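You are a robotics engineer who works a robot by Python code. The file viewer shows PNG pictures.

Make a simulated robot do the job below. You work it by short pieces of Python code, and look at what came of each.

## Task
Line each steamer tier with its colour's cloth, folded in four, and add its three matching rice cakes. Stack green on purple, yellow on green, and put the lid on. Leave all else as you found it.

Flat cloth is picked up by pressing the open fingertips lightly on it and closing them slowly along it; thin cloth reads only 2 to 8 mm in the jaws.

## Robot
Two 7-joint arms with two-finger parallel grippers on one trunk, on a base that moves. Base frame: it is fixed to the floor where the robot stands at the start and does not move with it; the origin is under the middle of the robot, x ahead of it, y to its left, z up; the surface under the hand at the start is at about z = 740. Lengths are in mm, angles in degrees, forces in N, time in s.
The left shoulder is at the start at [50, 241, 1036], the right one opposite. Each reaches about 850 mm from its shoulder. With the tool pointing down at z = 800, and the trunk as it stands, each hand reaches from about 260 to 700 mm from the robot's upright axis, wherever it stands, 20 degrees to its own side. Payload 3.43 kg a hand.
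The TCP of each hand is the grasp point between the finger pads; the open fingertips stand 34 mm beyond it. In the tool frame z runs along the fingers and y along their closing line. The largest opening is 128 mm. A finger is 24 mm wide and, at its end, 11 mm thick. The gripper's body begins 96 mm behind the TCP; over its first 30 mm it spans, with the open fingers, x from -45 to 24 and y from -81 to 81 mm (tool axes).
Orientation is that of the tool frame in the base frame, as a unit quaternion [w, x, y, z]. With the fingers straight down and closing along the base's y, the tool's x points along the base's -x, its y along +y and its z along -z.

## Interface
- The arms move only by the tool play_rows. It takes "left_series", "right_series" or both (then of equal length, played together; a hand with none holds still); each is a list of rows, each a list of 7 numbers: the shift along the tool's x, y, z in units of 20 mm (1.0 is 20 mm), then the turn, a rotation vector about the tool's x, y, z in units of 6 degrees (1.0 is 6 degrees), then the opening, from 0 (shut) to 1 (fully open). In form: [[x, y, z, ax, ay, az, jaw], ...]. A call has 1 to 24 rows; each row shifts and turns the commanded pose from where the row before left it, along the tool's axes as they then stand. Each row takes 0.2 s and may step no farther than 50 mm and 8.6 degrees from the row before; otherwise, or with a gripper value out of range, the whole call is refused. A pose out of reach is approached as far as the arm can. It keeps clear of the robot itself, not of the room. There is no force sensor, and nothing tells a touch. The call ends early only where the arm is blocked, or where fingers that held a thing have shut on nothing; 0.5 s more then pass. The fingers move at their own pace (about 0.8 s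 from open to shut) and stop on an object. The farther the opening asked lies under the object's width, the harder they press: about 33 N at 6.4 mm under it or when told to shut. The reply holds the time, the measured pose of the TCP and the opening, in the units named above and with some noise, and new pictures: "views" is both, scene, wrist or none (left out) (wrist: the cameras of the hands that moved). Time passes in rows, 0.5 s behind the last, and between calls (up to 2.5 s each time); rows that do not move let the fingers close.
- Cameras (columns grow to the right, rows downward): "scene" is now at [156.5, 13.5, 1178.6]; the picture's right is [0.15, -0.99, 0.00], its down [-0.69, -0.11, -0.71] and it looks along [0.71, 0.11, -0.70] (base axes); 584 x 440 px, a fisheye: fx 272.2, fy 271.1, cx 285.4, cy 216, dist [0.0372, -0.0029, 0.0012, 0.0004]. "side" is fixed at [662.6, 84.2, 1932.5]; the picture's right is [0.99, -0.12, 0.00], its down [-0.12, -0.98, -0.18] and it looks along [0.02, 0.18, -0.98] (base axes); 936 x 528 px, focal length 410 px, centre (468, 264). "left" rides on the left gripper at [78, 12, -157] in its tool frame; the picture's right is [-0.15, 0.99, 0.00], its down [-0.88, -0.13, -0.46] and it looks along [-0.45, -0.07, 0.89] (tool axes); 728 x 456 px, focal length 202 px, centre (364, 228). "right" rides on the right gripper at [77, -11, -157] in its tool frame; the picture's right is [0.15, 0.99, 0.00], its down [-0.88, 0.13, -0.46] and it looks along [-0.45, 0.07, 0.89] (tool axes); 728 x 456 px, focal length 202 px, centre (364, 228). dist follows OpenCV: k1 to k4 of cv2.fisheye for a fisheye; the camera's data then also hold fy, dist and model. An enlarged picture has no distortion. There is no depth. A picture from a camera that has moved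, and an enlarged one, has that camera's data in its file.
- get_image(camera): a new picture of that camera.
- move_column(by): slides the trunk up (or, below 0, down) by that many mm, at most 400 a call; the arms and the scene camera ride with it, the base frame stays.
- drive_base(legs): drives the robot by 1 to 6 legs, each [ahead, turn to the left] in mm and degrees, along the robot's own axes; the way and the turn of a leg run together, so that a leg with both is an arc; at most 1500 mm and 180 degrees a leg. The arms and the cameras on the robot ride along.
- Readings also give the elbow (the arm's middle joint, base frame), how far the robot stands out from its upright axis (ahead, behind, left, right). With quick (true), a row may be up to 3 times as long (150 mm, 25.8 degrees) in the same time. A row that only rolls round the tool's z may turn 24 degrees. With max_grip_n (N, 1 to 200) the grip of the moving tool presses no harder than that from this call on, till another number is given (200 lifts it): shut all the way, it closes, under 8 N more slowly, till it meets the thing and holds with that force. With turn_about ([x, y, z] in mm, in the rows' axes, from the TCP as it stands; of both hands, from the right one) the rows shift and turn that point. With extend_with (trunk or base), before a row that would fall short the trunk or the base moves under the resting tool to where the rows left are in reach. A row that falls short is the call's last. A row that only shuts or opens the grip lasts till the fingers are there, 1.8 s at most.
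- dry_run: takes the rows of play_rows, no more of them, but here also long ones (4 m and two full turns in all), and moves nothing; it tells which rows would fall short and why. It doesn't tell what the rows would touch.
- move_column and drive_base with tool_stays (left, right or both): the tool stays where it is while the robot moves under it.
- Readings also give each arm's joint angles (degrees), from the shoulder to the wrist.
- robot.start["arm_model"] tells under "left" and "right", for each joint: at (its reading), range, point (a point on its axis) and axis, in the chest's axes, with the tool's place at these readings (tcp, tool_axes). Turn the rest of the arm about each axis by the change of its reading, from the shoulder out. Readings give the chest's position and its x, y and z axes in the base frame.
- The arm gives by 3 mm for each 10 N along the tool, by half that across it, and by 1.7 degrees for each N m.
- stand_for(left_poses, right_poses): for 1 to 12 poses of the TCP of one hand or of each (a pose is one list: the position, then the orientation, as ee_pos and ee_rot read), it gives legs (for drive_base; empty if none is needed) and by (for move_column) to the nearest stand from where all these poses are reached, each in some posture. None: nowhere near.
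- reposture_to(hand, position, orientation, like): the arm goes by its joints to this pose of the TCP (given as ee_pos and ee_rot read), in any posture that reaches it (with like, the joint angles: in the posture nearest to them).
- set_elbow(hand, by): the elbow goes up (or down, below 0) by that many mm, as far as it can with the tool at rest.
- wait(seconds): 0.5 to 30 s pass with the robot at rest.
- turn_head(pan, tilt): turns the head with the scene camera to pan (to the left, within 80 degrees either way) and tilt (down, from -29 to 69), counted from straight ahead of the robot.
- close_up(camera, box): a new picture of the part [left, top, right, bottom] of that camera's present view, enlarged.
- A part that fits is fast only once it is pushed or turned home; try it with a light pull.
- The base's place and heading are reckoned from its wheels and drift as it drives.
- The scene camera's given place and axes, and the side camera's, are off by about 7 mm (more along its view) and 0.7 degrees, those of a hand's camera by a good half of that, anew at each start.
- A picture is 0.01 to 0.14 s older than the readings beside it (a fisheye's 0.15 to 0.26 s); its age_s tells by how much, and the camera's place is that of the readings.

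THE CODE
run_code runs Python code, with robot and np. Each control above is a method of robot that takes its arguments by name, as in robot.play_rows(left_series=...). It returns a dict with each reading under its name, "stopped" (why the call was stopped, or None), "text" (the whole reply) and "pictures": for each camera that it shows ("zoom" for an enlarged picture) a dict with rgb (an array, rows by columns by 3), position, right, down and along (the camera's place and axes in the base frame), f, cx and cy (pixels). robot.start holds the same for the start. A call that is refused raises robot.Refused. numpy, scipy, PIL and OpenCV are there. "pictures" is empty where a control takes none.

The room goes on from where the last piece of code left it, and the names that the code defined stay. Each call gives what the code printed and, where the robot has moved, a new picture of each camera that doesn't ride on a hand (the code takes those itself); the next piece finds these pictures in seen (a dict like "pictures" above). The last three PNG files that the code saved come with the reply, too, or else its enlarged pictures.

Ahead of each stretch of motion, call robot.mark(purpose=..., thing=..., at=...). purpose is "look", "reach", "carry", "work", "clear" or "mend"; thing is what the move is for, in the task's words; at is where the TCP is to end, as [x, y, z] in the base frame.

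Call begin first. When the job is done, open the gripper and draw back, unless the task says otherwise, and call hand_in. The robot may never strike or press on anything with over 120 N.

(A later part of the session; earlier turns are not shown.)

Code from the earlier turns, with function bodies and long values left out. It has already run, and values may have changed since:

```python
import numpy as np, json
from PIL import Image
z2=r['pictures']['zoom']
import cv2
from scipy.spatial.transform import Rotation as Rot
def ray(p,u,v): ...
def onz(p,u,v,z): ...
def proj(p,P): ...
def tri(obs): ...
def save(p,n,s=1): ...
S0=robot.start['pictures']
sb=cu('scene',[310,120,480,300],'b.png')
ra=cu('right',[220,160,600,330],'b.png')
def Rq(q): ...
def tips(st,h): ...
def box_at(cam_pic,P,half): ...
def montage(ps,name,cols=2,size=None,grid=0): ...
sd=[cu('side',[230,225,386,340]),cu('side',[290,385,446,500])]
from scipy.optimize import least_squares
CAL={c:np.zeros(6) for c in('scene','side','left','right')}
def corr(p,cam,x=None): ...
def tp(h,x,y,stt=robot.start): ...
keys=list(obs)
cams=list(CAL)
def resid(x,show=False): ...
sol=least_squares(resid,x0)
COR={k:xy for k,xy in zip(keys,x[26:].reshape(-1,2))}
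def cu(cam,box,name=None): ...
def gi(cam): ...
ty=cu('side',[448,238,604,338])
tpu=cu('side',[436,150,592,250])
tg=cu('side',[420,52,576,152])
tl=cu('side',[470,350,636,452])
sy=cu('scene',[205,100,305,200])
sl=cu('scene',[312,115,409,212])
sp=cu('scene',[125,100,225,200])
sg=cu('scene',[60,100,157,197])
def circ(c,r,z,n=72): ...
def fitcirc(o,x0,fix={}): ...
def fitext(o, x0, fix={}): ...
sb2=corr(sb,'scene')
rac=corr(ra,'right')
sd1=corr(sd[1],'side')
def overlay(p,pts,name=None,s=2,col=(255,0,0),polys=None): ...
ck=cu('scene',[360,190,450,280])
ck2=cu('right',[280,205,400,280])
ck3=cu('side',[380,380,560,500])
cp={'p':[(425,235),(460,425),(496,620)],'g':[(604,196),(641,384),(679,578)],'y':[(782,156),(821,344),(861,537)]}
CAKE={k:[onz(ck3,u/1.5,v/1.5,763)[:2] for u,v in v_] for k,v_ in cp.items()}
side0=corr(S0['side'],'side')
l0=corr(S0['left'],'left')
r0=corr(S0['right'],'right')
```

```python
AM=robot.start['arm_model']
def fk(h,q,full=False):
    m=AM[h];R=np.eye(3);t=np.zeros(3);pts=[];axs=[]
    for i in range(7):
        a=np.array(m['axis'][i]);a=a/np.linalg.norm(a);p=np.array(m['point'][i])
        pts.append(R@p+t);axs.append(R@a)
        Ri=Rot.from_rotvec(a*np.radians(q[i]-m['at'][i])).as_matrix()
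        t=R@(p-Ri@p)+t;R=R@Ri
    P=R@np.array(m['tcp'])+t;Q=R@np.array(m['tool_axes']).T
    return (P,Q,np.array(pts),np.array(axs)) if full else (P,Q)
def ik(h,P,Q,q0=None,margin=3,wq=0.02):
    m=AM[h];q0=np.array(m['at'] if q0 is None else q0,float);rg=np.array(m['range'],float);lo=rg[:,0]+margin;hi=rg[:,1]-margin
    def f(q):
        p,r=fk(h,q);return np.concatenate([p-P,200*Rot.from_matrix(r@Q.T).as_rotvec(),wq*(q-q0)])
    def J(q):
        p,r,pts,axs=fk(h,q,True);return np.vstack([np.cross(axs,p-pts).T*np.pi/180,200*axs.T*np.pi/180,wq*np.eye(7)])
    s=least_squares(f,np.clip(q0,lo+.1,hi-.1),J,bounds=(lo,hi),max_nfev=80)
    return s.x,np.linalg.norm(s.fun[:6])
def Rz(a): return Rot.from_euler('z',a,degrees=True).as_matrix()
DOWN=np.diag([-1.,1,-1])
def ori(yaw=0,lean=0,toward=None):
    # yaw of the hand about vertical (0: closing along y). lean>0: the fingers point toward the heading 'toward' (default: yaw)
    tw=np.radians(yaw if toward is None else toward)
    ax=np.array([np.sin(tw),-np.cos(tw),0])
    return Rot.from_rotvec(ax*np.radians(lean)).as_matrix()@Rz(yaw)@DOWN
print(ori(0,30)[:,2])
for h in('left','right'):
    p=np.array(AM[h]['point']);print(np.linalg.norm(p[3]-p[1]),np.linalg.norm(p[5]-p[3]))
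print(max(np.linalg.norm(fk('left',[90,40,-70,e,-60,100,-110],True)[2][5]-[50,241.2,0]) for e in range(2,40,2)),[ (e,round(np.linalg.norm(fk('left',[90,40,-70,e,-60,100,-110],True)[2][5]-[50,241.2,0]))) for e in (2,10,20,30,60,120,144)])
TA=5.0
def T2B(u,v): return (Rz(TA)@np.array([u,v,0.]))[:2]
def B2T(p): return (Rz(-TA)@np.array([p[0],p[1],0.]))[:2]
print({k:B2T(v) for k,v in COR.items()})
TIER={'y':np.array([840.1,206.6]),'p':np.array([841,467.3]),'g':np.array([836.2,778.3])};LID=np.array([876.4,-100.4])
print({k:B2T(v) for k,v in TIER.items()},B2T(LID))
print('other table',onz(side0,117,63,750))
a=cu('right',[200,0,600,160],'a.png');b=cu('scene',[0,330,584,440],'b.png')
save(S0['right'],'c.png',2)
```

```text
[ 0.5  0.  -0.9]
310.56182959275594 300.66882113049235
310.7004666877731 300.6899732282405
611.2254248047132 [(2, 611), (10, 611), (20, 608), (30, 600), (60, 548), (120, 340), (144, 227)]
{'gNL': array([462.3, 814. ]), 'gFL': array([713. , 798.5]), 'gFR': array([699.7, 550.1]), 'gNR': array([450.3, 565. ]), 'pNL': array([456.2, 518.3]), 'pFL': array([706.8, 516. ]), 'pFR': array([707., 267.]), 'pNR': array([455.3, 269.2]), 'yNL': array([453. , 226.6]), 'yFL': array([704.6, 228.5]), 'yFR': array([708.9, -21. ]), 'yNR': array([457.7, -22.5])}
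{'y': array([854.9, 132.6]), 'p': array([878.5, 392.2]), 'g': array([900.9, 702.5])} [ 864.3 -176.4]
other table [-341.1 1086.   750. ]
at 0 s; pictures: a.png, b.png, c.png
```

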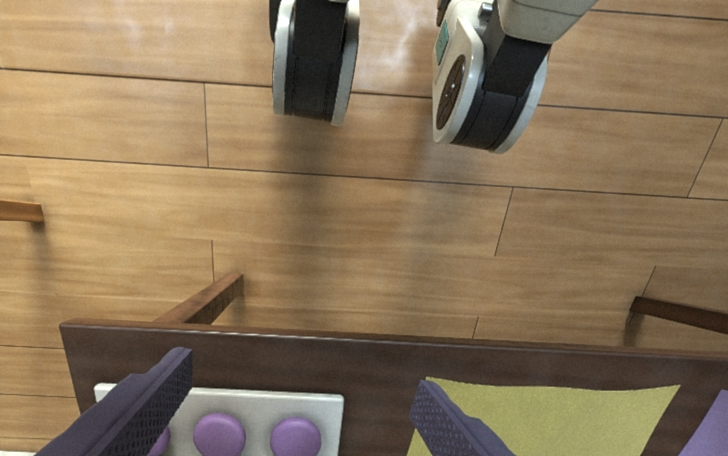

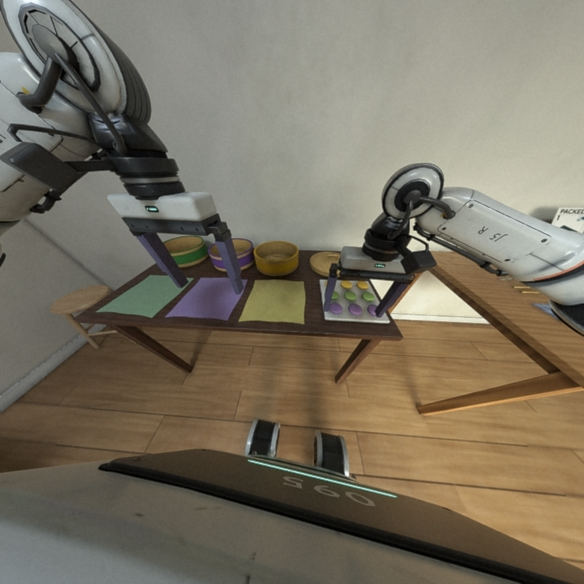

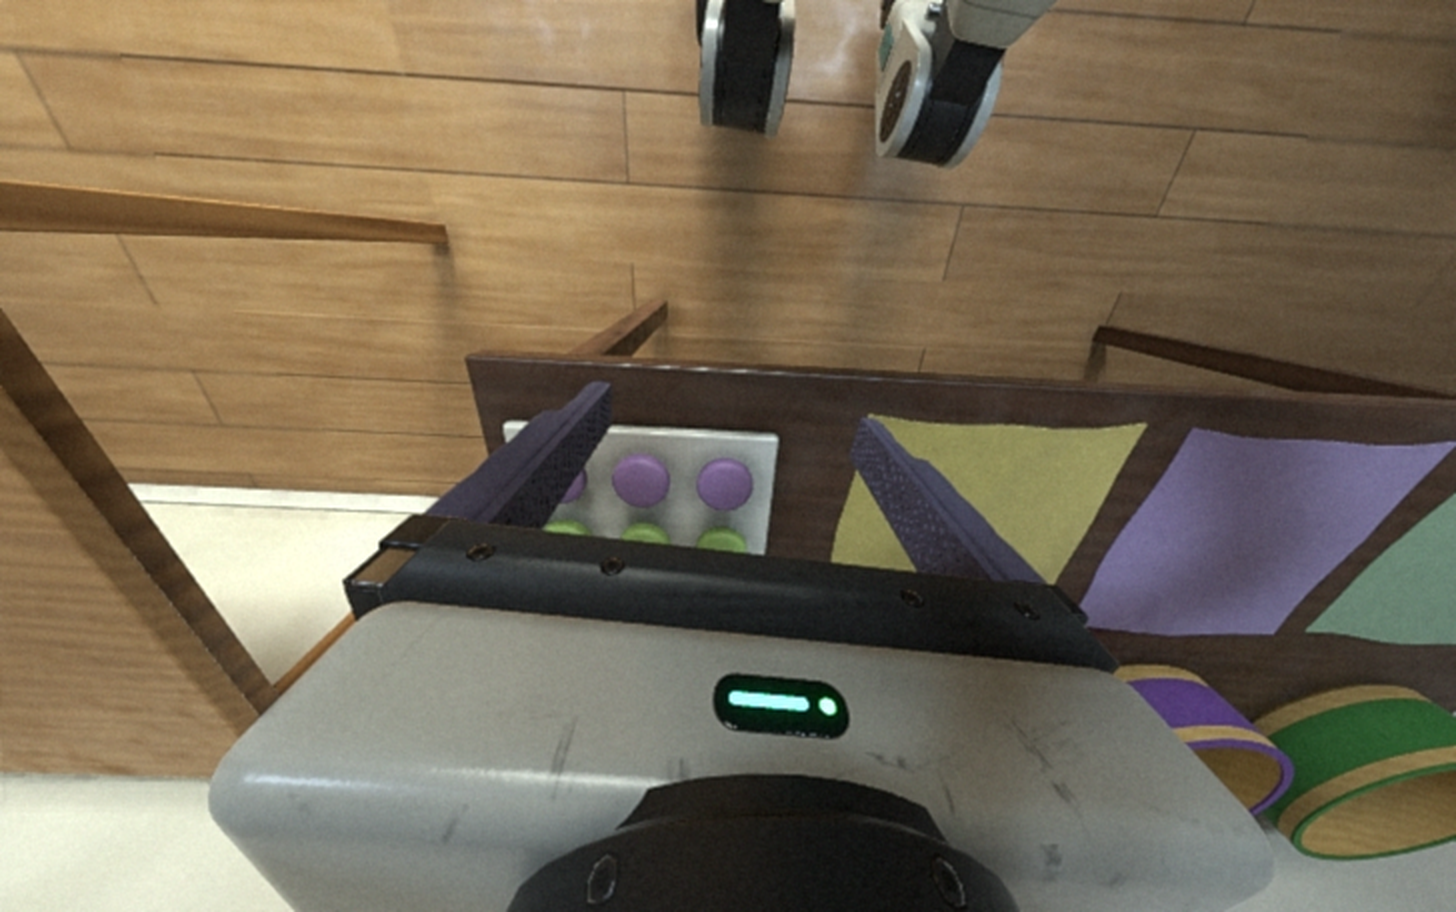

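```python
a=cu('side',[200,310,356,470],'a.png');b=cu('left',[0,0,360,130],'b.png')
for z in (700,800,900,1000,1100): print(z,'belly',onz(side0,272,400,z),onz(side0,262,348,z),onz(side0,262,455,z),'chest',onz(side0,241,410,z),onz(side0,88,440,z),onz(side0,200,337,z))
def quat(R):
    q=Rot.from_matrix(R).as_quat();return [float(q[3]),float(q[0]),float(q[1]),float(q[2])]
def pose(P,R): return [float(v) for v in P]+quat(R)
for nm,P in (('g',[836,778,800]),('p',[841,467,800]),('far',[1000,300,800])):
    r=robot.stand_for(left_poses=[pose(P,ori(180))]);print(nm,r['text'])
r=robot.stand_for(left_poses=[pose([836,778,800],ori(180,15))],right_poses=[pose([840,206,800],ori(180,15)),pose([697,-234,790],ori(180,0))]);print(r['text'])
```

```text
700 belly [ 90.6 -12.5 700. ] [ 66.6 137.2 700. ] [  57.9 -156.8  700. ] chest [  2.3 -29.2 700. ] [-424.4  -58.   700. ] [-112.7  190.8  700. ]
800 belly [137.1  -4.3 800. ] [115.1 133.2 800. ] [ 107.  -136.8  800. ] chest [ 56.  -19.6 800. ] [-335.9  -46.1  800. ] [-49.6 182.5 800. ]
900 belly [183.6   4.  900. ] [163.5 129.2 900. ] [ 156.2 -116.8  900. ] chest [109.7 -10.  900. ] [-247.4  -34.1  900. ] [ 13.5 174.1 900. ]
1000 belly [ 230.1   12.2 1000. ] [ 212.   125.3 1000. ] [ 205.4  -96.8 1000. ] chest [ 163.4   -0.4 1000. ] [-158.9  -22.2 1000. ] [  76.6  165.8 1000. ]
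1100 belly [ 276.6   20.4 1100. ] [ 260.5  121.3 1100. ] [ 254.6  -76.8 1100. ] chest [ 217.1    9.2 1100. ] [ -70.4  -10.2 1100. ] [ 139.7  157.4 1100. ]
g legs: [[0.0, 74.1], [546.0, 0.0], [0.0, -134.1]]
by: 0.0
p legs: [[0.0, 45.0], [318.2, 0.0], [0.0, -60.0]]
by: 0.0
far legs: [[0.0, 53.1], [375.0, 0.0], [0.0, -143.1]]
by: -100.0
legs: None
by: None
at 0 s; pictures: scene, side, a.png, b.png
```

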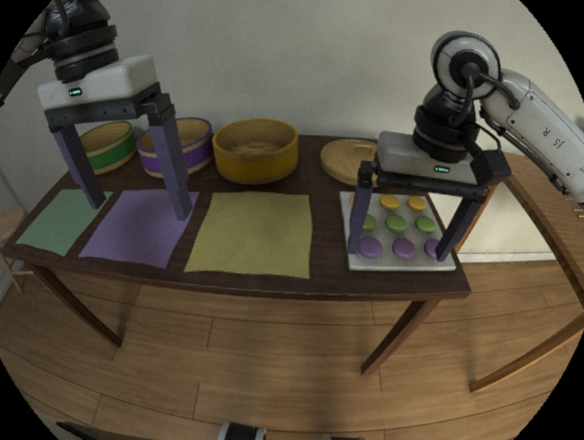

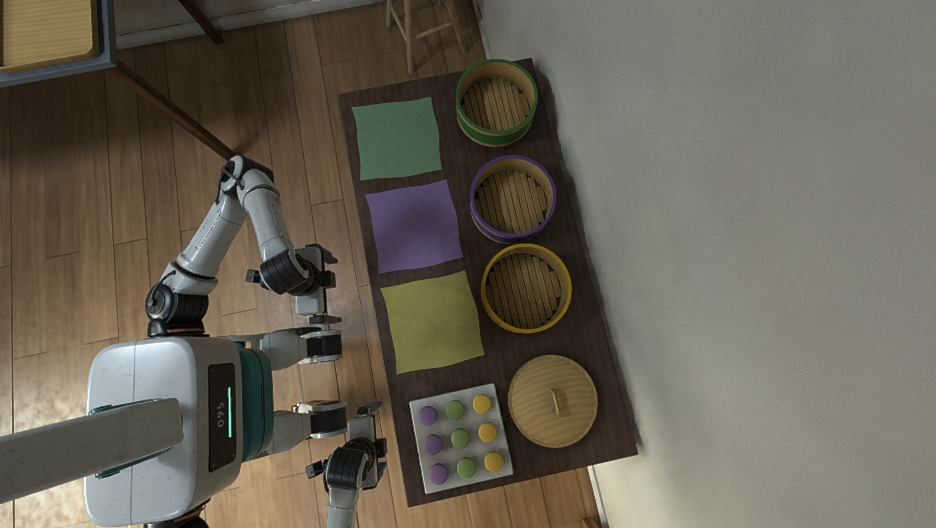

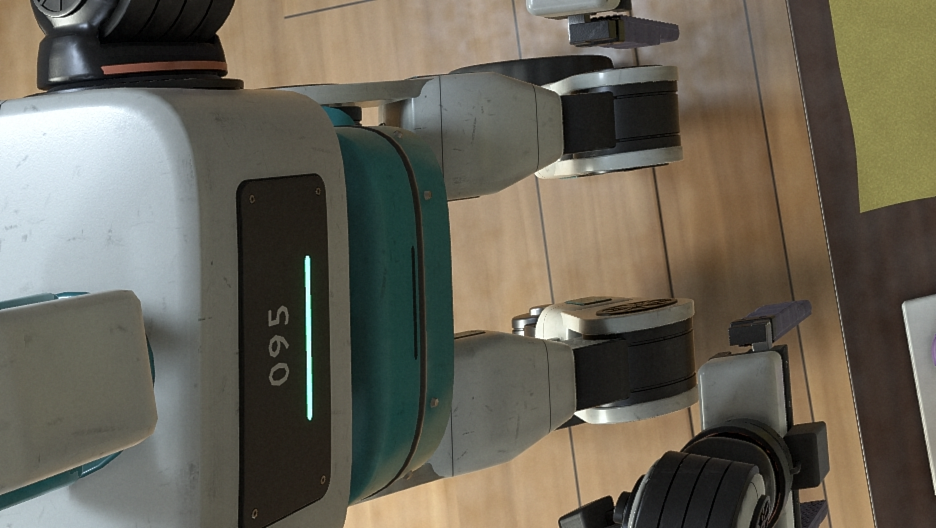

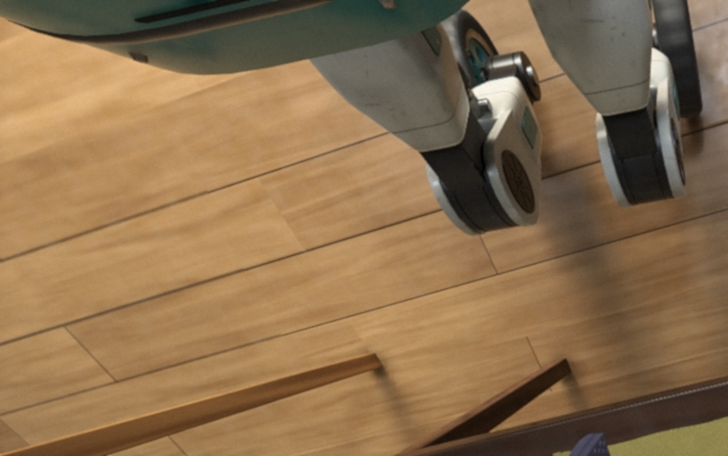

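```python
print(tri([(a,427,195),(b,387,3)]),tri([(a,435,403),(b,141,58)]))
print(tri([(a,416,358),(b,137,20)]))
def reach(h,stand,P,R,zc=1036,q0=None):
    # stand (u,v,heading) and P,R in the table frame
    Rb=Rz(stand[2]);Pc=Rb.T@(np.array(P,float)-[stand[0],stand[1],zc]);Qc=Rb.T@R
    best=None
    for j7 in (-100,0,100):
        q=np.array(AM[h]['at'],float) if q0 is None else np.array(q0,float);q[6]=j7
        q,e=ik(h,Pc,Qc,q)
        if best is None or e<best[1]-.5: best=(q,e)
        if e<1:break
    W=Pc-236*Qc[:,2];d=np.linalg.norm(W-np.array(AM[h]['point'][1]))
    return best[0].round(),round(best[1],1),round(d)
for stand in [(225,260,0),(225,390,0),(225,390,-20)]:
    print(stand)
    for nm,vc in(('y',103),('p',393)):
        for u,z in((580,772),(580,910),(690,780)):
            print(nm,u,z,reach('left',stand,[u,vc+100,z],ori(90,5,-90)),reach('right',stand,[u,vc-100,z],ori(-90,5,90)))
```

```text
(array([139.2,  77.2, 832.4]), [np.float64(0.7144213652932637), np.float64(0.7144213652933863)]) (array([138.4, -78.5, 829.5]), [np.float64(0.13136079696339828), np.float64(0.13136079696351552)])
(array([138.2, -40.6, 857. ]), [np.float64(0.005122570446732142), np.float64(0.0051225704466556785)])
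(225, 260, 0)
y 580 772 (array([ 80.,   8., -86., 102., -99.,  90.,   4.]), np.float64(0.0), 413) (array([ 74.,  68., -77., 127., -94.,  87., -32.]), np.float64(0.0), 309)
y 580 910 (array([106.,   8., -86.,  99., -74.,  89.,   2.]), np.float64(0.0), 427) (array([ 93.,  65., -70., 123., -74., 103., -29.]), np.float64(0.0), 326)
y 690 780 (array([ 86.,   4., -88.,  78., -93.,  86., -17.]), np.float64(0.0), 500) (array([ 75.,  54., -75., 101., -94.,  91., -44.]), np.float64(0.0), 417)
p 580 772 (array([ 81.,  64., -86., 127., -93.,  85., -27.]), np.float64(0.0), 307) (array([  70.,   11.,  -76.,  106., -106.,  100.,    1.]), np.float64(0.0), 398)
p 580 910 (array([101.,  62., -81., 123., -72.,  99., -26.]), np.float64(0.0), 324) (array([ 96.,  11., -76., 103., -81.,  98.,   4.]), np.float64(0.0), 411)
p 690 780 (array([ 83.,  51., -85., 102., -91.,  87., -40.]), np.float64(0.0), 416) (array([  78.,    8.,  -77.,   82., -102.,   94.,  -18.]), np.float64(0.0), 487)
(225, 390, 0)
y 580 772 (array([ 85., -17., -91.,  74., -95.,  85.,   1.]), np.float64(0.0), 510) (array([ 78.,  86., -83., 118., -89.,  83., -58.]), np.float64(0.0), 349)
y 580 910 (array([107., -17., -87.,  71., -74.,  89.,  -1.]), np.float64(0.0), 521) (array([ 91.,  83., -70., 114., -76., 106., -55.]), np.float64(0.0), 364)
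y 690 780 (array([ 87., -20., -90.,  49., -91.,  83., -21.]), np.float64(7.2), 582) (array([ 77.,  67., -76.,  93., -91.,  89., -64.]), np.float64(0.0), 448)
p 580 772 (array([ 79.,  38., -83., 123., -97.,  89.,  -7.]), np.float64(0.0), 328) (array([  70.,   36.,  -74.,  122., -101.,   97.,   -7.]), np.float64(0.0), 330)
p 580 910 (array([104.,  38., -84., 119., -72.,  93.,  -7.]), np.float64(0.0), 345) (array([ 96.,  35., -75., 118., -76.,  99.,  -5.]), np.float64(0.0), 347)
p 690 780 (array([ 83.,  32., -85.,  98., -93.,  88., -25.]), np.float64(0.0), 432) (array([  76.,   30.,  -75.,   97., -100.,   95.,  -25.]), np.float64(0.0), 433)
(225, 390, -20)
y 580 772 (array([  80.,    8.,  -85.,   96., -101.,   90.,   17.]), np.float64(0.0), 439) (array([ 75.,  51., -76., 100., -94.,  92., -62.]), np.float64(0.0), 424)
y 580 910 (array([105.,   7., -87.,  92., -76.,  90.,  16.]), np.float64(0.0), 452) (array([ 90.,  48., -71.,  96., -83., 107., -60.]), np.float64(0.0), 437)
y 690 780 (array([ 85.,   9., -87.,  76., -95.,  86.,  -3.]), np.float64(0.0), 504) (array([ 81.,  31., -77.,  68., -96.,  93., -74.]), np.float64(0.0), 527)
p 580 772 (array([ 79.,  67., -85., 141., -97.,  85.,   3.]), np.float64(0.0), 243) (array([  74.,   11.,  -78.,  103., -102.,   97.,  -21.]), np.float64(0.0), 411)
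p 580 910 (array([106.,  65., -81., 136., -68.,  96.,   4.]), np.float64(0.0), 265) (array([ 95.,  11., -75., 100., -81., 100., -19.]), np.float64(0.0), 425)
p 690 780 (array([ 82.,  63., -85., 118., -93.,  85., -15.]), np.float64(0.0), 347) (array([ 80.,   1., -80.,  72., -99.,  93., -40.]), np.float64(0.0), 517)
at 0 s; pictures: none, as the robot has not moved
```

```python
pc=T2B(581,393)
robot.mark(purpose='reach',thing='purple cloth',at=[float(pc[0]),float(pc[1]),773.])
r=robot.drive_base(legs=[[0,75],[326,0],[157,-70]]);print(r['text'])
robot.mark(purpose='look',thing='cloths and steamer tiers',at=r['left_ee_pos'])
r=robot.turn_head(pan=0,tilt=58);print(r['text']);ST=r
```

```text
time_s: 8.4
left_ee_pos: [580.1, 651.4, 1001.7]
left_ee_rot: [0.0, -0.025, 1.0, 0.0]
left_grip_width: 128.0
left_joint angles: [107.5, 52.5, -71.6, 111.1, -66.5, 115.2, -114.2]
left_elbow: [442.0, 881.0, 1103.0]
right_ee_pos: [654.8, 308.7, 910.2]
right_ee_rot: [0.0, -0.027, 1.0, 0.0]
right_grip_width: 128.0
right_joint angles: [91.6, 29.1, -71.7, 102.0, -84.4, 108.3, -106.2]
right_elbow: [571.0, 36.0, 1050.0]
trunk travel left (down, up): [-207.0, 194.0]
robot x, y, heading: [224.2, 394.2, 3.0]
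stands out: [470.0, 280.0, 540.0, 440.0]
chest position: [222.9, 394.7, 1035.7]
chest axes: [[0.9988, 0.0499, 0.0001], [-0.0499, 0.9988, -0.0002], [-0.0002, 0.0001, 1.0]]
head pan, tilt: [8.9, 44.4]
time_s: 9.6
left_ee_pos: [580.5, 651.1, 1001.7]
left_ee_rot: [0.0, -0.025, 1.0, 0.0]
left_grip_width: 128.0
left_joint angles: [107.5, 52.5, -71.6, 111.1, -66.5, 115.2, -114.2]
left_elbow: [442.0, 881.0, 1103.0]
right_ee_pos: [655.0, 308.5, 910.1]
right_ee_rot: [0.0, -0.027, 1.0, 0.0]
right_grip_width: 128.0
right_joint angles: [91.6, 29.1, -71.7, 102.0, -84.4, 108.3, -106.2]
right_elbow: [571.0, 36.0, 1050.0]
trunk travel left (down, up): [-207.0, 194.0]
robot x, y, heading: [224.3, 394.2, 2.9]
stands out: [470.0, 280.0, 540.0, 440.0]
chest position: [223.2, 394.6, 1035.7]
chest axes: [[0.9988, 0.0495, 0.0], [-0.0495, 0.9988, 0.0], [0.0, 0.0, 1.0]]
head pan, tilt: [0.1, 58.0]
at 10 s; pictures: scene, side
```

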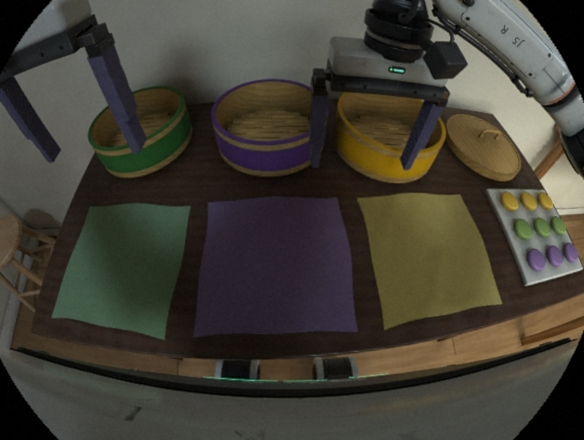

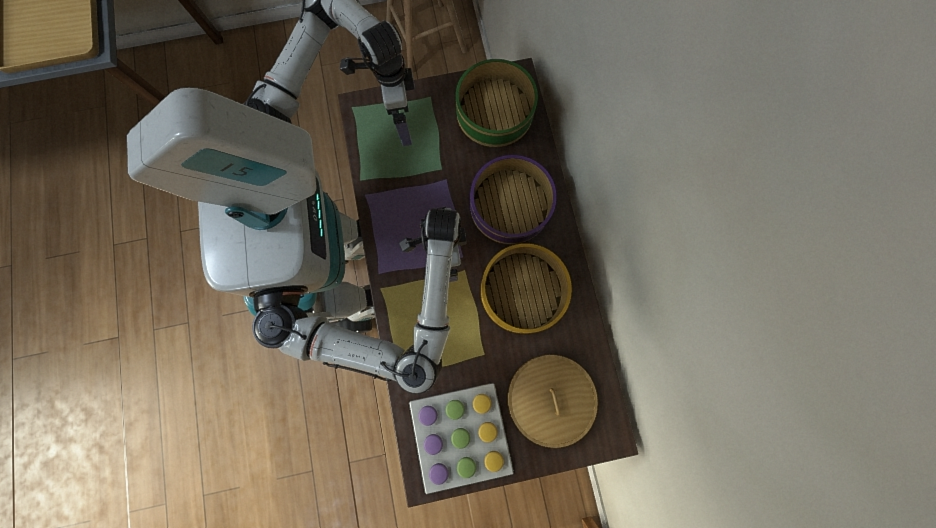

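```python
ZT=738.7
def find_corner(cam,base,key,half=22):
    P=np.array([*COR[key],ZT]);b=box_at(base,W2O(P),half)
    H,Wd=base['rgb'].shape[:2]
    if b[0]<0 or b[1]<0 or b[2]>Wd or b[3]>H: return None
    return cu(cam,b)
DR=np.zeros(3)  # world -> odometry frame: turn (deg) about PIV, then shift
PIV=np.array([224.,394.,0])
def W2O(P,d=None):
    d=DR if d is None else d
    P=np.array(P,float);return (P-PIV)@Rz(d[2]).T+PIV+[d[0],d[1],0]
def O2W(P,d=None):
    d=DR if d is None else d
    P=np.array(P,float);return (P-PIV-[d[0],d[1],0])@Rz(d[2])+PIV
s1=cu('scene',[180,170,380,360]);s2=cu('scene',[30,180,210,360]);s3=cu('scene',[340,170,530,350])
pts=np.array([[*v,ZT] for v in COR.values()])
lw=gi('left');rw=gi('right')
montage([overlay(p,pts,s=1) for p in(s1,s2,s3)],'a.png');overlay(lw,pts,'b.png');overlay(rw,pts,'c.png')
```

```text
a.png tile 584 584
at 10 s; pictures: a.png, b.png, c.png
```

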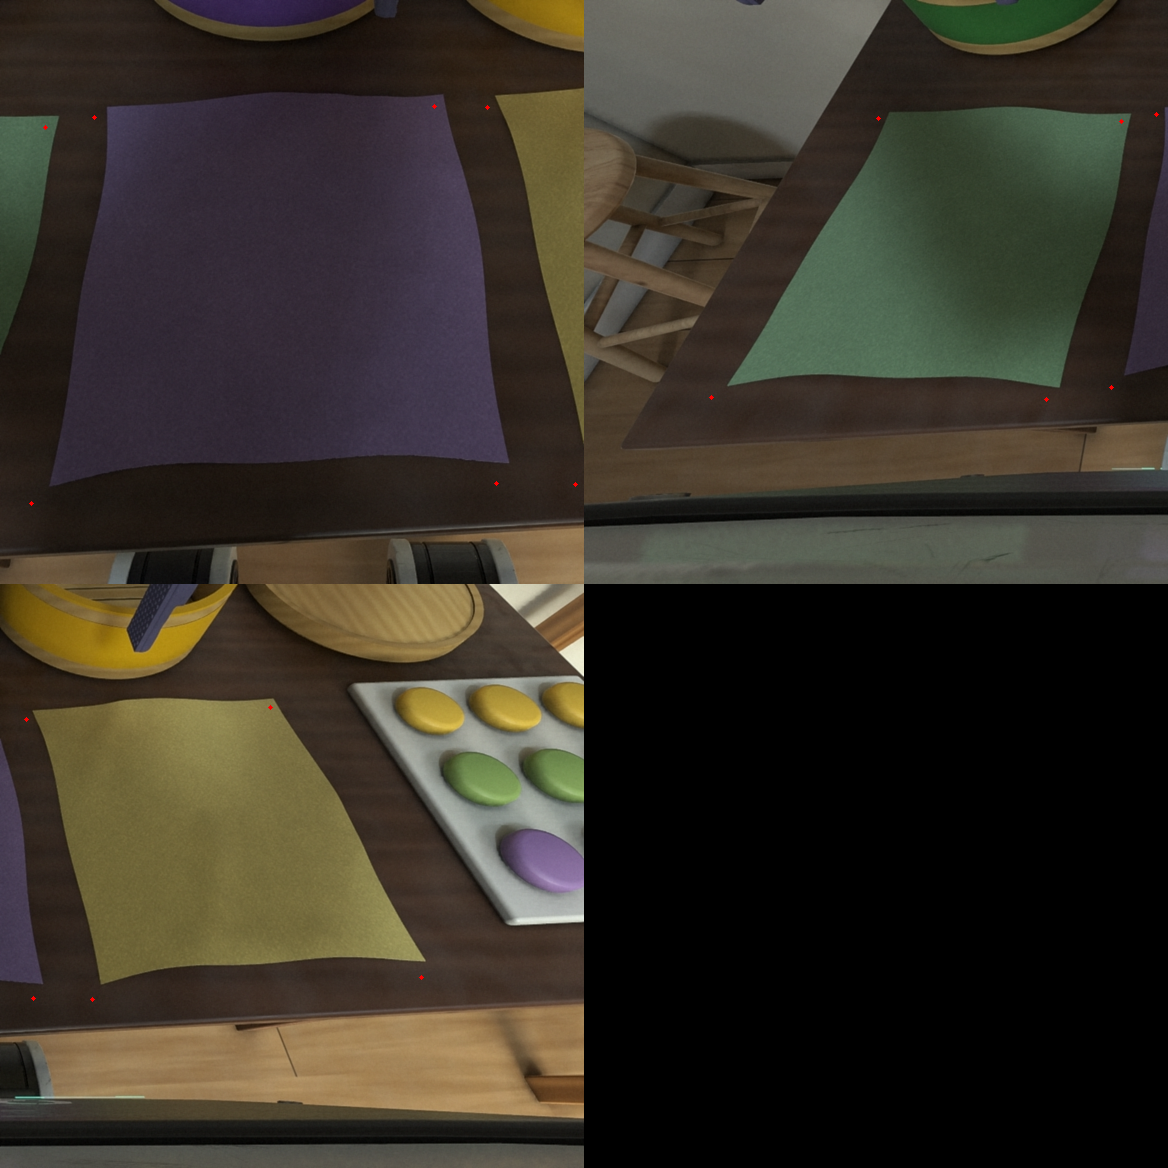

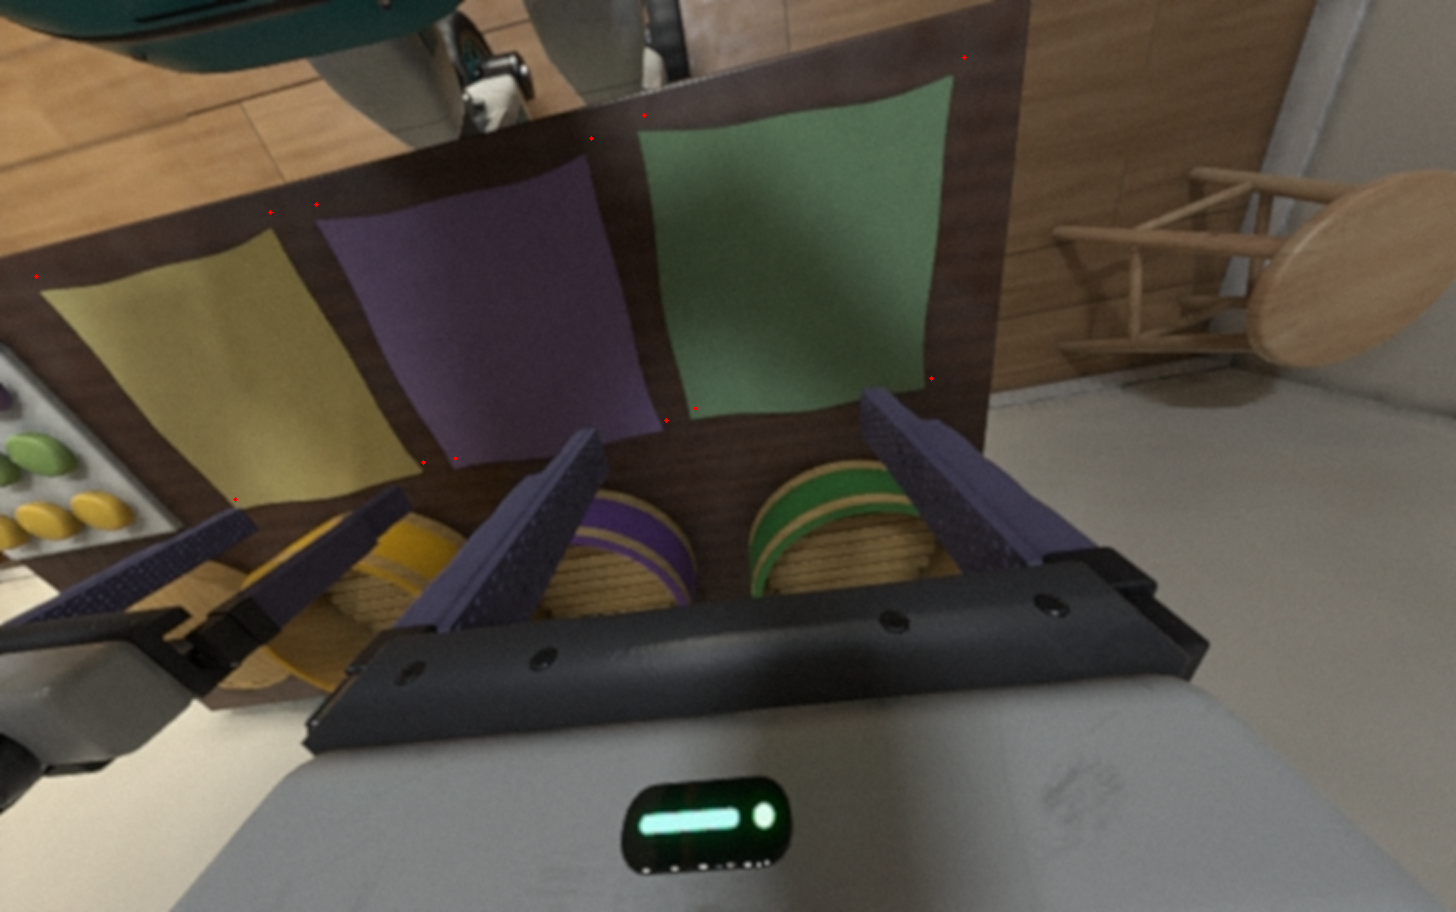

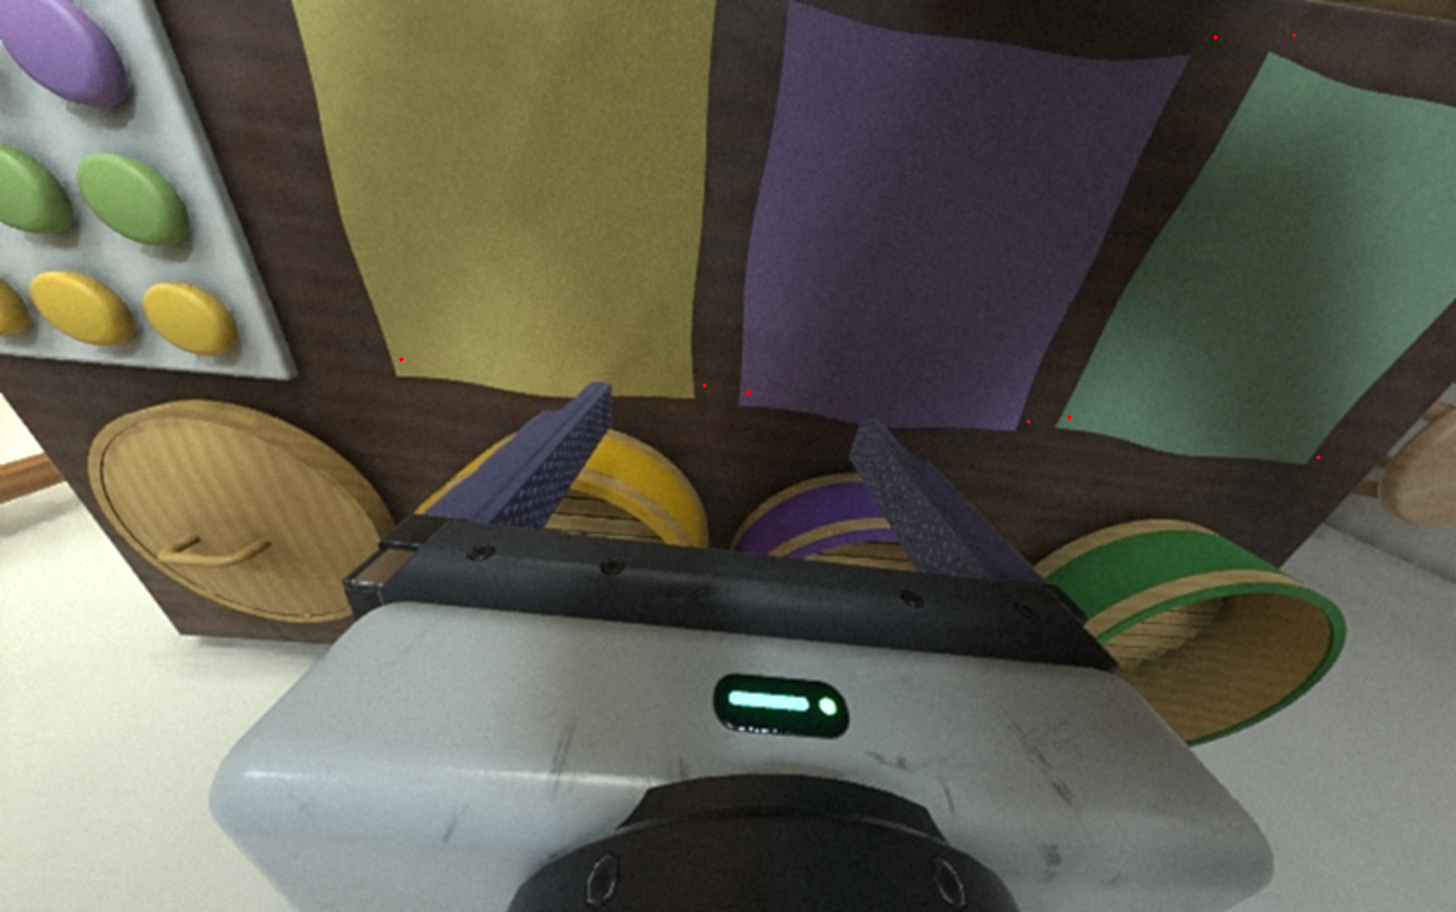

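```python
def uncorr(p,cam):
    x=CAL[cam];B2=np.stack([p['right'],p['down'],p['along']],1);B=B2@Rot.from_rotvec(np.radians(x[3:])).as_matrix().T
    q=dict(p);q['position']=p['position']-B@x[:3];q['right'],q['down'],q['along']=B.T;return q
u1,u2,u3=[uncorr(p,'scene') for p in(s1,s2,s3)];ul=uncorr(lw,'left');ur=uncorr(rw,'right')
obs2=[('pFL',u1,'scene',107,107),('pFR',u1,'scene',443,95),('pNL',u1,'scene',50,486),('pNR',u1,'scene',509,463),('gFR',u1,'scene',59,116),('yFL',u1,'scene',495,96),
('gFL',u2,'scene',889-584,113),('gFR',u2,'scene',1131-584,113),('gNL',u2,'scene',727-584,386),('gNR',u2,'scene',1060-584,387),('pNL',u2,'scene',1124-584,375),
('yFL',u3,'scene',33,711-584),('yFR',u3,'scene',274,699-584),('yNL',u3,'scene',101,984-584),('yNR',u3,'scene',426,962-584),('pNR',u3,'scene',43,984-584)]
obs2+=[(k,ul,'left',u/2,v/2) for k,u,v in [('yNR',40,292),('yNL',273,228),('yFL',423,472),('pNR',316,221),('pNL',585,155),('pFR',455,468),('pFL',663,430),('gNR',639,132),('gNL',953,74),('gFR',691,418),('gFL',924,388)]]
obs2+=[(k,ur,'right',u/2,v/2) for k,u,v in [('yFR',396,375),('yFL',694,398),('pFR',740,405),('pFL',1017,431),('pNL',1190,55),('gNR',1268,52),('gFR',1056,428),('gFL',1307,464)]]
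def resid2(x,show=False):
    r=list(resid(x[:-3]));C={c:x[6*i:6*i+6] for i,c in enumerate(cams)};XY=dict(zip(keys,x[26:-3].reshape(-1,2)))
    for k,p,c,u,v in obs2:
        e=proj(corr(p,c,C[c]),W2O([*XY[k],x[24]],x[-3:]))[0]-[u,v];r+=list(e/(1.2 if c=='scene' else .7))
        if show: print(k,c,e)
    return np.array(r)
sol2=least_squares(resid2,np.concatenate([sol.x,[11,-8,0]]));x=sol2.x;resid2(x,True)
np.set_printoptions(precision=2,suppress=True)
for i,c in enumerate(cams): CAL[c]=x[6*i:6*i+6].copy();print(c,CAL[c])
DR=x[-3:].copy();ZT=x[24];print('DR',DR,'zt',ZT);COR={k:xy for k,xy in zip(keys,x[26:-3].reshape(-1,2))};print(COR)
np.set_printoptions(precision=1,suppress=True)
print('robot in table frame',B2T(O2W([224.3,394.2,0])))
```

```text
pFL scene [-0.6 -0.2]
pFR scene [-0.1 -0.2]
pNL scene [ 0.  -0.4]
pNR scene [0.1 0.1]
gFR scene [-0.5  0.1]
yFL scene [ 0.1 -0.3]
gFL scene [-0.  -0.7]
gFR scene [-0.4  0.7]
gNL scene [ 0.7 -0.4]
gNR scene [ 0.3 -0.4]
pNL scene [ 0.6 -0.2]
yFL scene [-0.6 -0.4]
yFR scene [-0.1 -0.4]
yNL scene [-0.3  0.2]
yNR scene [-1.  -0.8]
pNR scene [-0.1 -0.3]
yNR left [ 0.2 -0.2]
yNL left [-1.   0.1]
yFL left [-0.2 -0.3]
pNR left [-0.1 -0.3]
pNL left [ 0.2 -0.3]
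pFR left [-0.2 -0.1]
pFL left [-0.  -0.3]
gNR left [-0.5  0. ]
gNL left [ 0.1 -0. ]
gFR left [0.2 0.1]
gFL left [ 0.2 -0.6]
yFR right [ 0.1 -0.5]
yFL right [ 0.2 -0.4]
pFR right [-0.6 -0.3]
pFL right [-0.4 -0.3]
pNL right [0.1 0.2]
gNR right [0.3 0.3]
gFR right [ 0.1 -0.6]
gFL right [-0.3 -0. ]
scene [-5.59 -5.46 10.59  1.01  0.31  0.18]
side [-1.26 -1.66  5.13  0.2   0.27 -0.01]
left [ 0.03 -5.17  7.84  0.21  0.02  0.24]
right [-3.34  2.31 -3.93  0.31 -0.31  0.5 ]
DR [10.54 -9.4   0.25] zt 738.2005280971086
{'gNL': array([388.61, 853.62]), 'gFL': array([640.63, 859.76]), 'gFR': array([649.66, 610.26]), 'gNR': array([398.41, 603.42]), 'pNL': array([408.39, 557.01]), 'pFL': array([659.48, 577.05]), 'pFR': array([681.36, 328.58]), 'pNR': array([429.92, 308.27]), 'yNL': array([431.37, 265.59]), 'yFL': array([682.21, 289.67]), 'yFR': array([708.37,  41.38]), 'yNR': array([457.72,  17.52])}
robot in table frame [248.2 383.5]
at 10 s; pictures: none, as the robot has not moved
```

```python
from scipy.interpolate import PchipInterpolator, CubicHermiteSpline
from scipy.spatial.transform import Slerp
def T2O(P): return W2O(np.array(P,float)@Rz(TA).T)
def O2T(P): return O2W(np.array(P,float))@Rz(TA)
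def RT2O(R): return Rz(TA+DR[2])@R
def RO2T(R): return Rz(-TA-DR[2])@R
def picT(p,cam):
    # the same picture with its camera placed in the table frame
    q=dict(p);side=cam=='side'
    q['position']=p['position']@Rz(TA) if side else O2T(p['position'])
    for k in('right','down','along'): q[k]=Rz(-TA-(0 if side else DR[2]))@p[k]
    return q
def G(cam): return picT(gi(cam),cam)
def Z(cam,box): return picT(cu(cam,box),cam)
def ZP(cam,P,half,base=None):
    base=base or G(cam);H,W=base['rgb'].shape[:2];u,v=proj(base,P)[0]
    hx=half*(1 if cam=='scene' else W/H)
    return Z(cam,[max(0,u-hx),max(0,v-half),min(W,u+hx),min(H,v+half)])
CMD={}
def sync(st,hs=('left','right')):
    for h in hs: CMD[h]=[np.array(st[h+'_ee_pos'],float),Rq(st[h+'_ee_rot']),CMD[h][2] if h in CMD else st[h+'_grip_width']]
sync(ST)
def cur(h): return O2T(CMD[h][0]),RO2T(CMD[h][1]),CMD[h][2]
def meas(h,st=None):
    st=st or ST;return O2T(st[h+'_ee_pos']),RO2T(Rq(st[h+'_ee_rot'])),st[h+'_grip_width']
def path(h,keys,ease=True,start=None):
    # keys: (rows, P or None, R or None, opening or None) in the table frame
    P,R,w=start or cur(h);ts=[0];Ps=[P];Rs=[R];ws=[w]
    for n,p,r,o in keys:
        ts.append(ts[-1]+n);Ps.append(Ps[-1] if p is None else np.array(p,float));Rs.append(Rs[-1] if r is None else r);ws.append(ws[-1] if o is None else o)
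    ts=np.array(ts,float);t=np.arange(1,ts[-1]+1)
    def sm(y):
        y=np.array(y,float);d=PchipInterpolator(ts,y).derivative()(ts)
        k=0.4 if ease else 1.0
        d[0]=k*(y[1]-y[0])/(ts[1]-ts[0]);d[-1]=k*(y[-1]-y[-2])/(ts[-1]-ts[-2])
        return CubicHermiteSpline(ts,y,d)(t)
    pp=sm(Ps)
    ang=np.cumsum([0]+[Rot.from_matrix(Rs[i].T@Rs[i+1]).magnitude()+1e-6 for i in range(len(Rs)-1)])
    rr=Slerp(ang,Rot.from_matrix(np.array(Rs)))(np.clip(sm(ang),0,ang[-1])).as_matrix()
    ww=np.interp(t,ts,ws)
    return [(pp[i],rr[i],ww[i]) for i in range(len(t))]
def rows(h,seq,start=None):
    P,R,_=start or CMD[h];out=[]
    for p,r,w in seq:
        p=T2O(p);r=RT2O(r)
        d=R.T@(p-P);a=np.degrees(Rot.from_matrix(R.T@r).as_rotvec())
        out.append([*(d/20).tolist(),*(a/6).tolist(),float(np.clip(w/128,0,1))]);P,R=p,r
    return out,[P,R,seq[-1][2]]
def lim(rw):
    a=np.array(rw);return round(np.linalg.norm(a[:,:3],axis=1).max()*20,1),round(np.linalg.norm(a[:,3:6],axis=1).max()*6,1)
def dry(**seqs):
    kw={}
    for h,s in seqs.items():
        if len(s)>24: s=[s[int(round(i))] for i in np.linspace(0,len(s)-1,24)]
        kw[h+'_series']=rows(h,s)[0];print(h,len(s),'rows, max step',lim(kw[h+'_series']))
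    r=robot.dry_run(**kw);print(r['text']);return r
def show(hs=('left','right')):
    for h in hs:
        P,R,w=meas(h);Pc,Rc,wc=cur(h)
        print(h,'T',P,'err',np.round(P-Pc,2).tolist(),'rot err',np.degrees(Rot.from_matrix(R@Rc.T).as_rotvec()),'w',w,'q',ST[h+'_joint angles'],'elbow',O2T(ST[h+'_elbow']).round())
    print('t',ST['time_s'],'base',ST['robot x, y, heading'],'chest z',ST['chest position'][2])
def play(opts={},**seqs):
    global ST
    n=len(next(iter(seqs.values())))
    for h,s in seqs.items():
        l=lim(rows(h,s)[0]);assert l[0]<49.9 and l[1]<8.55,(h,l)
    for i in range(0,n,24):
        kw={};end={}
        for h,s in seqs.items(): kw[h+'_series'],end[h]=rows(h,s[i:i+24])
        ST=robot.play_rows(**kw,**opts);CMD.update(end)
        extra=[l for l in ST['text'].split('\n') if not any(l.startswith(k) for k in('time_s','left_','right_','trunk travel','robot x','stands out','chest','head pan'))]
        if extra: print('NOTE',extra)
        if ST['stopped']:
            print('STOPPED',ST['stopped']);show(seqs);sync(ST,seqs);return False
    show(seqs);return True
def mark(purpose,thing,P): robot.mark(purpose=purpose,thing=thing,at=[float(v) for v in T2O(P)])
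CT={k:B2T(v) for k,v in COR.items()};print(CT)
def midline(c):
    L=(CT[c+'NL']+CT[c+'FL'])/2;R=(CT[c+'NR']+CT[c+'FR'])/2;d=(L-R)/np.linalg.norm(L-R)
    return (L+R)/2,d,np.degrees(np.arctan2(-d[0],d[1]))
C,d,ang=midline('p');print(C,d,ang)
LEAN=6;HS=104
RL=ori(90+ang,LEAN,-90+ang);RR=ori(-90+ang,LEAN,90+ang)
def tcp_for_tip(tip,R): return np.array(tip,float)-34*R[:,2]
PL=tcp_for_tip([*(C+HS*d),ZT+12*np.sin(np.radians(LEAN))],RL);PR=tcp_for_tip([*(C-HS*d),ZT+12*np.sin(np.radians(LEAN))],RR)
print(PL,PR,cur('left')[0],cur('right')[0])
up=lambda z:np.array([0,0,z],float)
sl_=path('left',[(12,PL+[0,15,60],RL,50),(4,PL+up(6),None,None)])
sr_=path('right',[(12,PR+[0,-15,60],RR,50),(4,PR+up(6),None,None)])
dry(left=sl_,right=sr_)
```

```text
{'gNL': array([461.5, 816.5]), 'gFL': array([713.1, 800.7]), 'gFR': array([700.4, 551.3]), 'gNR': array([449.5, 566.4]), 'pNL': array([455.4, 519.3]), 'pFL': array([707.3, 517.4]), 'pFR': array([707.4, 267.9]), 'pNR': array([455.2, 269.6]), 'yNL': array([452.9, 227. ]), 'yFL': array([704.9, 229.1]), 'yFR': array([709.3, -20.5]), 'yNR': array([457.5, -22.4])}
[581.3 393.6] [0. 1.] -0.01003342753085027
[581.3 501.1 773.3] [581.3 286.  773.3] [ 626.4  606.7 1001.7] [669.2 258.7 910.1]
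left 16 rows, max step (np.float64(19.8), np.float64(10.8))
right 16 rows, max step (np.float64(16.9), np.float64(10.3))
every row is in reach
at 10 s; pictures: scene, side
```

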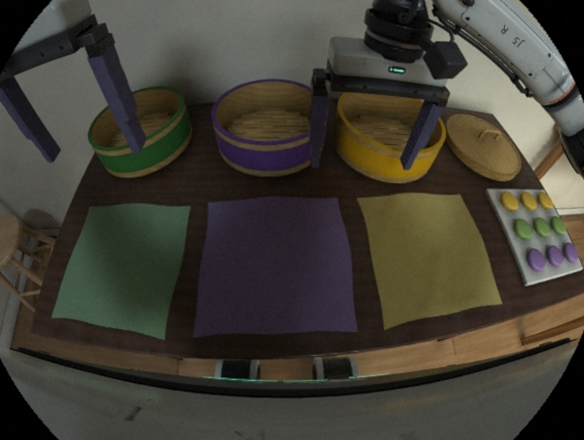

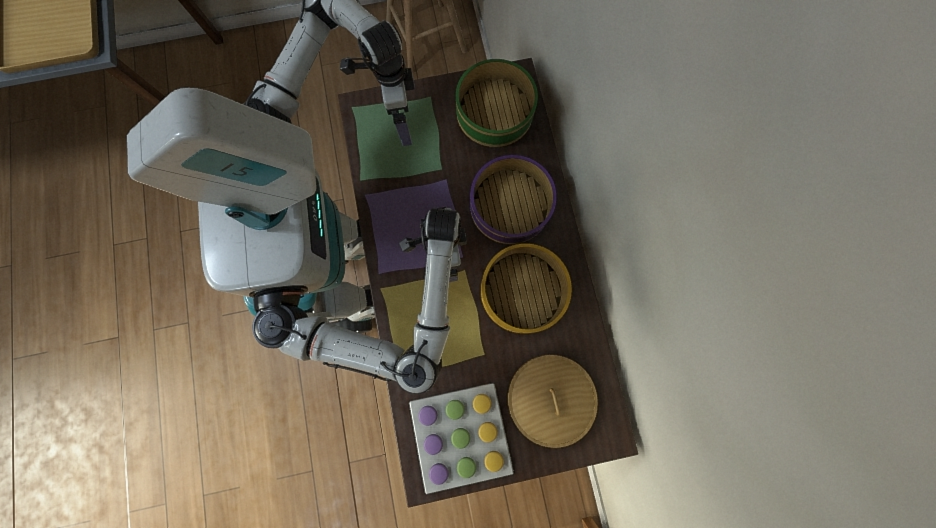

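```python
sl_=path('left',[(16,PL+[0,10,45],RL,50),(4,PL+up(5),None,None)])
sr_=path('right',[(16,PR+[0,-10,45],RR,50),(4,PR+up(5),None,None)])
mark('reach','purple cloth',PL)
play(left=sl_,right=sr_)
def look(names='abc'):
    out={c:G(c) for c in('left','right')};return out
def tipsT(h,st=None):
    P,R,w=meas(h,st);return [np.array([P+R@np.array([x,s*y,34]) for x,y in((12,w/2),(-12,w/2),(-12,w/2+11),(12,w/2+11))]) for s in(1,-1)]
a=ZP('left',PL-up(34),70);b=ZP('right',PR-up(34),70)
montage([a,b],'a.png')
```

```text
NOTE ["left joints allow a turn about the tool's z of: [170.0, -170.0]", "right joints allow a turn about the tool's z of: [170.0, -160.0]"]
left T [580.9 501.3 778.5] err [-0.37, 0.21, 0.23] rot err [-0.2  0.1 -0.1] w 49.8 q [99.2, 45.4, -104.7, 130.5, -89.8, 73.5, -3.5] elbow [ 545.  820. 1067.]
right T [581.1 286.  778.3] err [-0.13, -0.01, 0.03] rot err [-0.1  0.2  0. ] w 49.9 q [88.1, 36.0, -92.6, 124.5, -92.8, 82.0, -3.9] elbow [ 542.  -35. 1026.]
t 14.0 base [224.3, 394.2, 2.9] chest z 1035.2
a.png tile 728 456
at 14 s; pictures: scene, side, a.png
```

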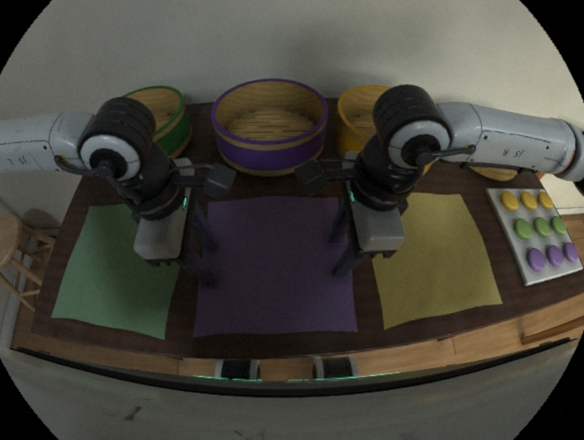

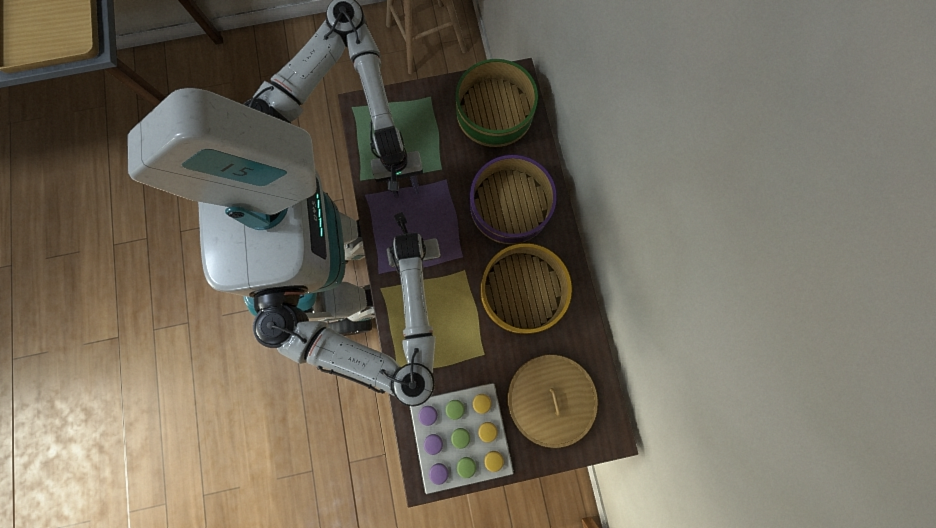

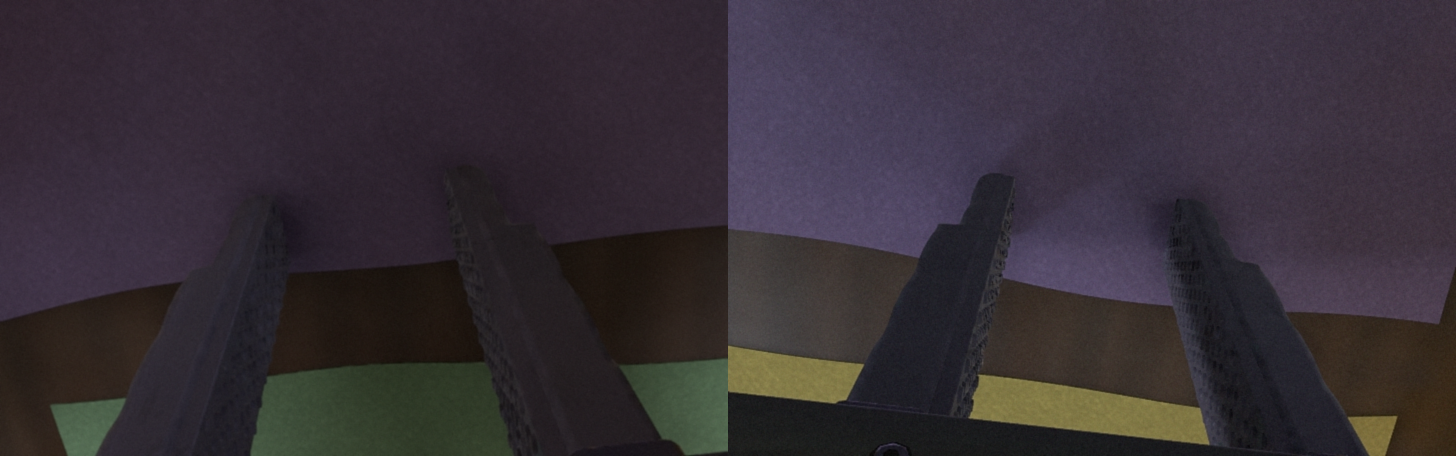

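```python
play(left=path('left',[(3,PL+up(-1.5),None,None)]),right=path('right',[(3,PR+up(-1.5),None,None)]))
def bright(p,g=1.8):
    im=p['rgb'] if isinstance(p,dict) else p
    return (255*(im/255.)**(1/g)).astype(np.uint8)
a=ZP('left',PL-up(34),50);b=ZP('right',PR-up(34),50)
montage([bright(a),bright(b)],'a.png')
```

```text
NOTE ["left joints allow a turn about the tool's z of: [170.0, -170.0]", "right joints allow a turn about the tool's z of: [170.0, -160.0]"]
left T [580.9 501.3 776.1] err [-0.37, 0.21, 4.33] rot err [-0.1  0.  -0.1] w 49.8 q [98.7, 45.3, -104.9, 130.4, -90.5, 73.3, -3.4] elbow [ 546.  820. 1066.]
right T [581.  286.  776.6] err [-0.23, 0.0, 4.83] rot err [-0.2 -0.1  0. ] w 49.9 q [87.8, 36.0, -92.8, 124.5, -93.4, 81.8, -3.9] elbow [ 542.  -35. 1025.]
t 14.7 base [224.3, 394.2, 2.9] chest z 1035.6
a.png tile 728 456
at 15 s; pictures: scene, side, a.png
```

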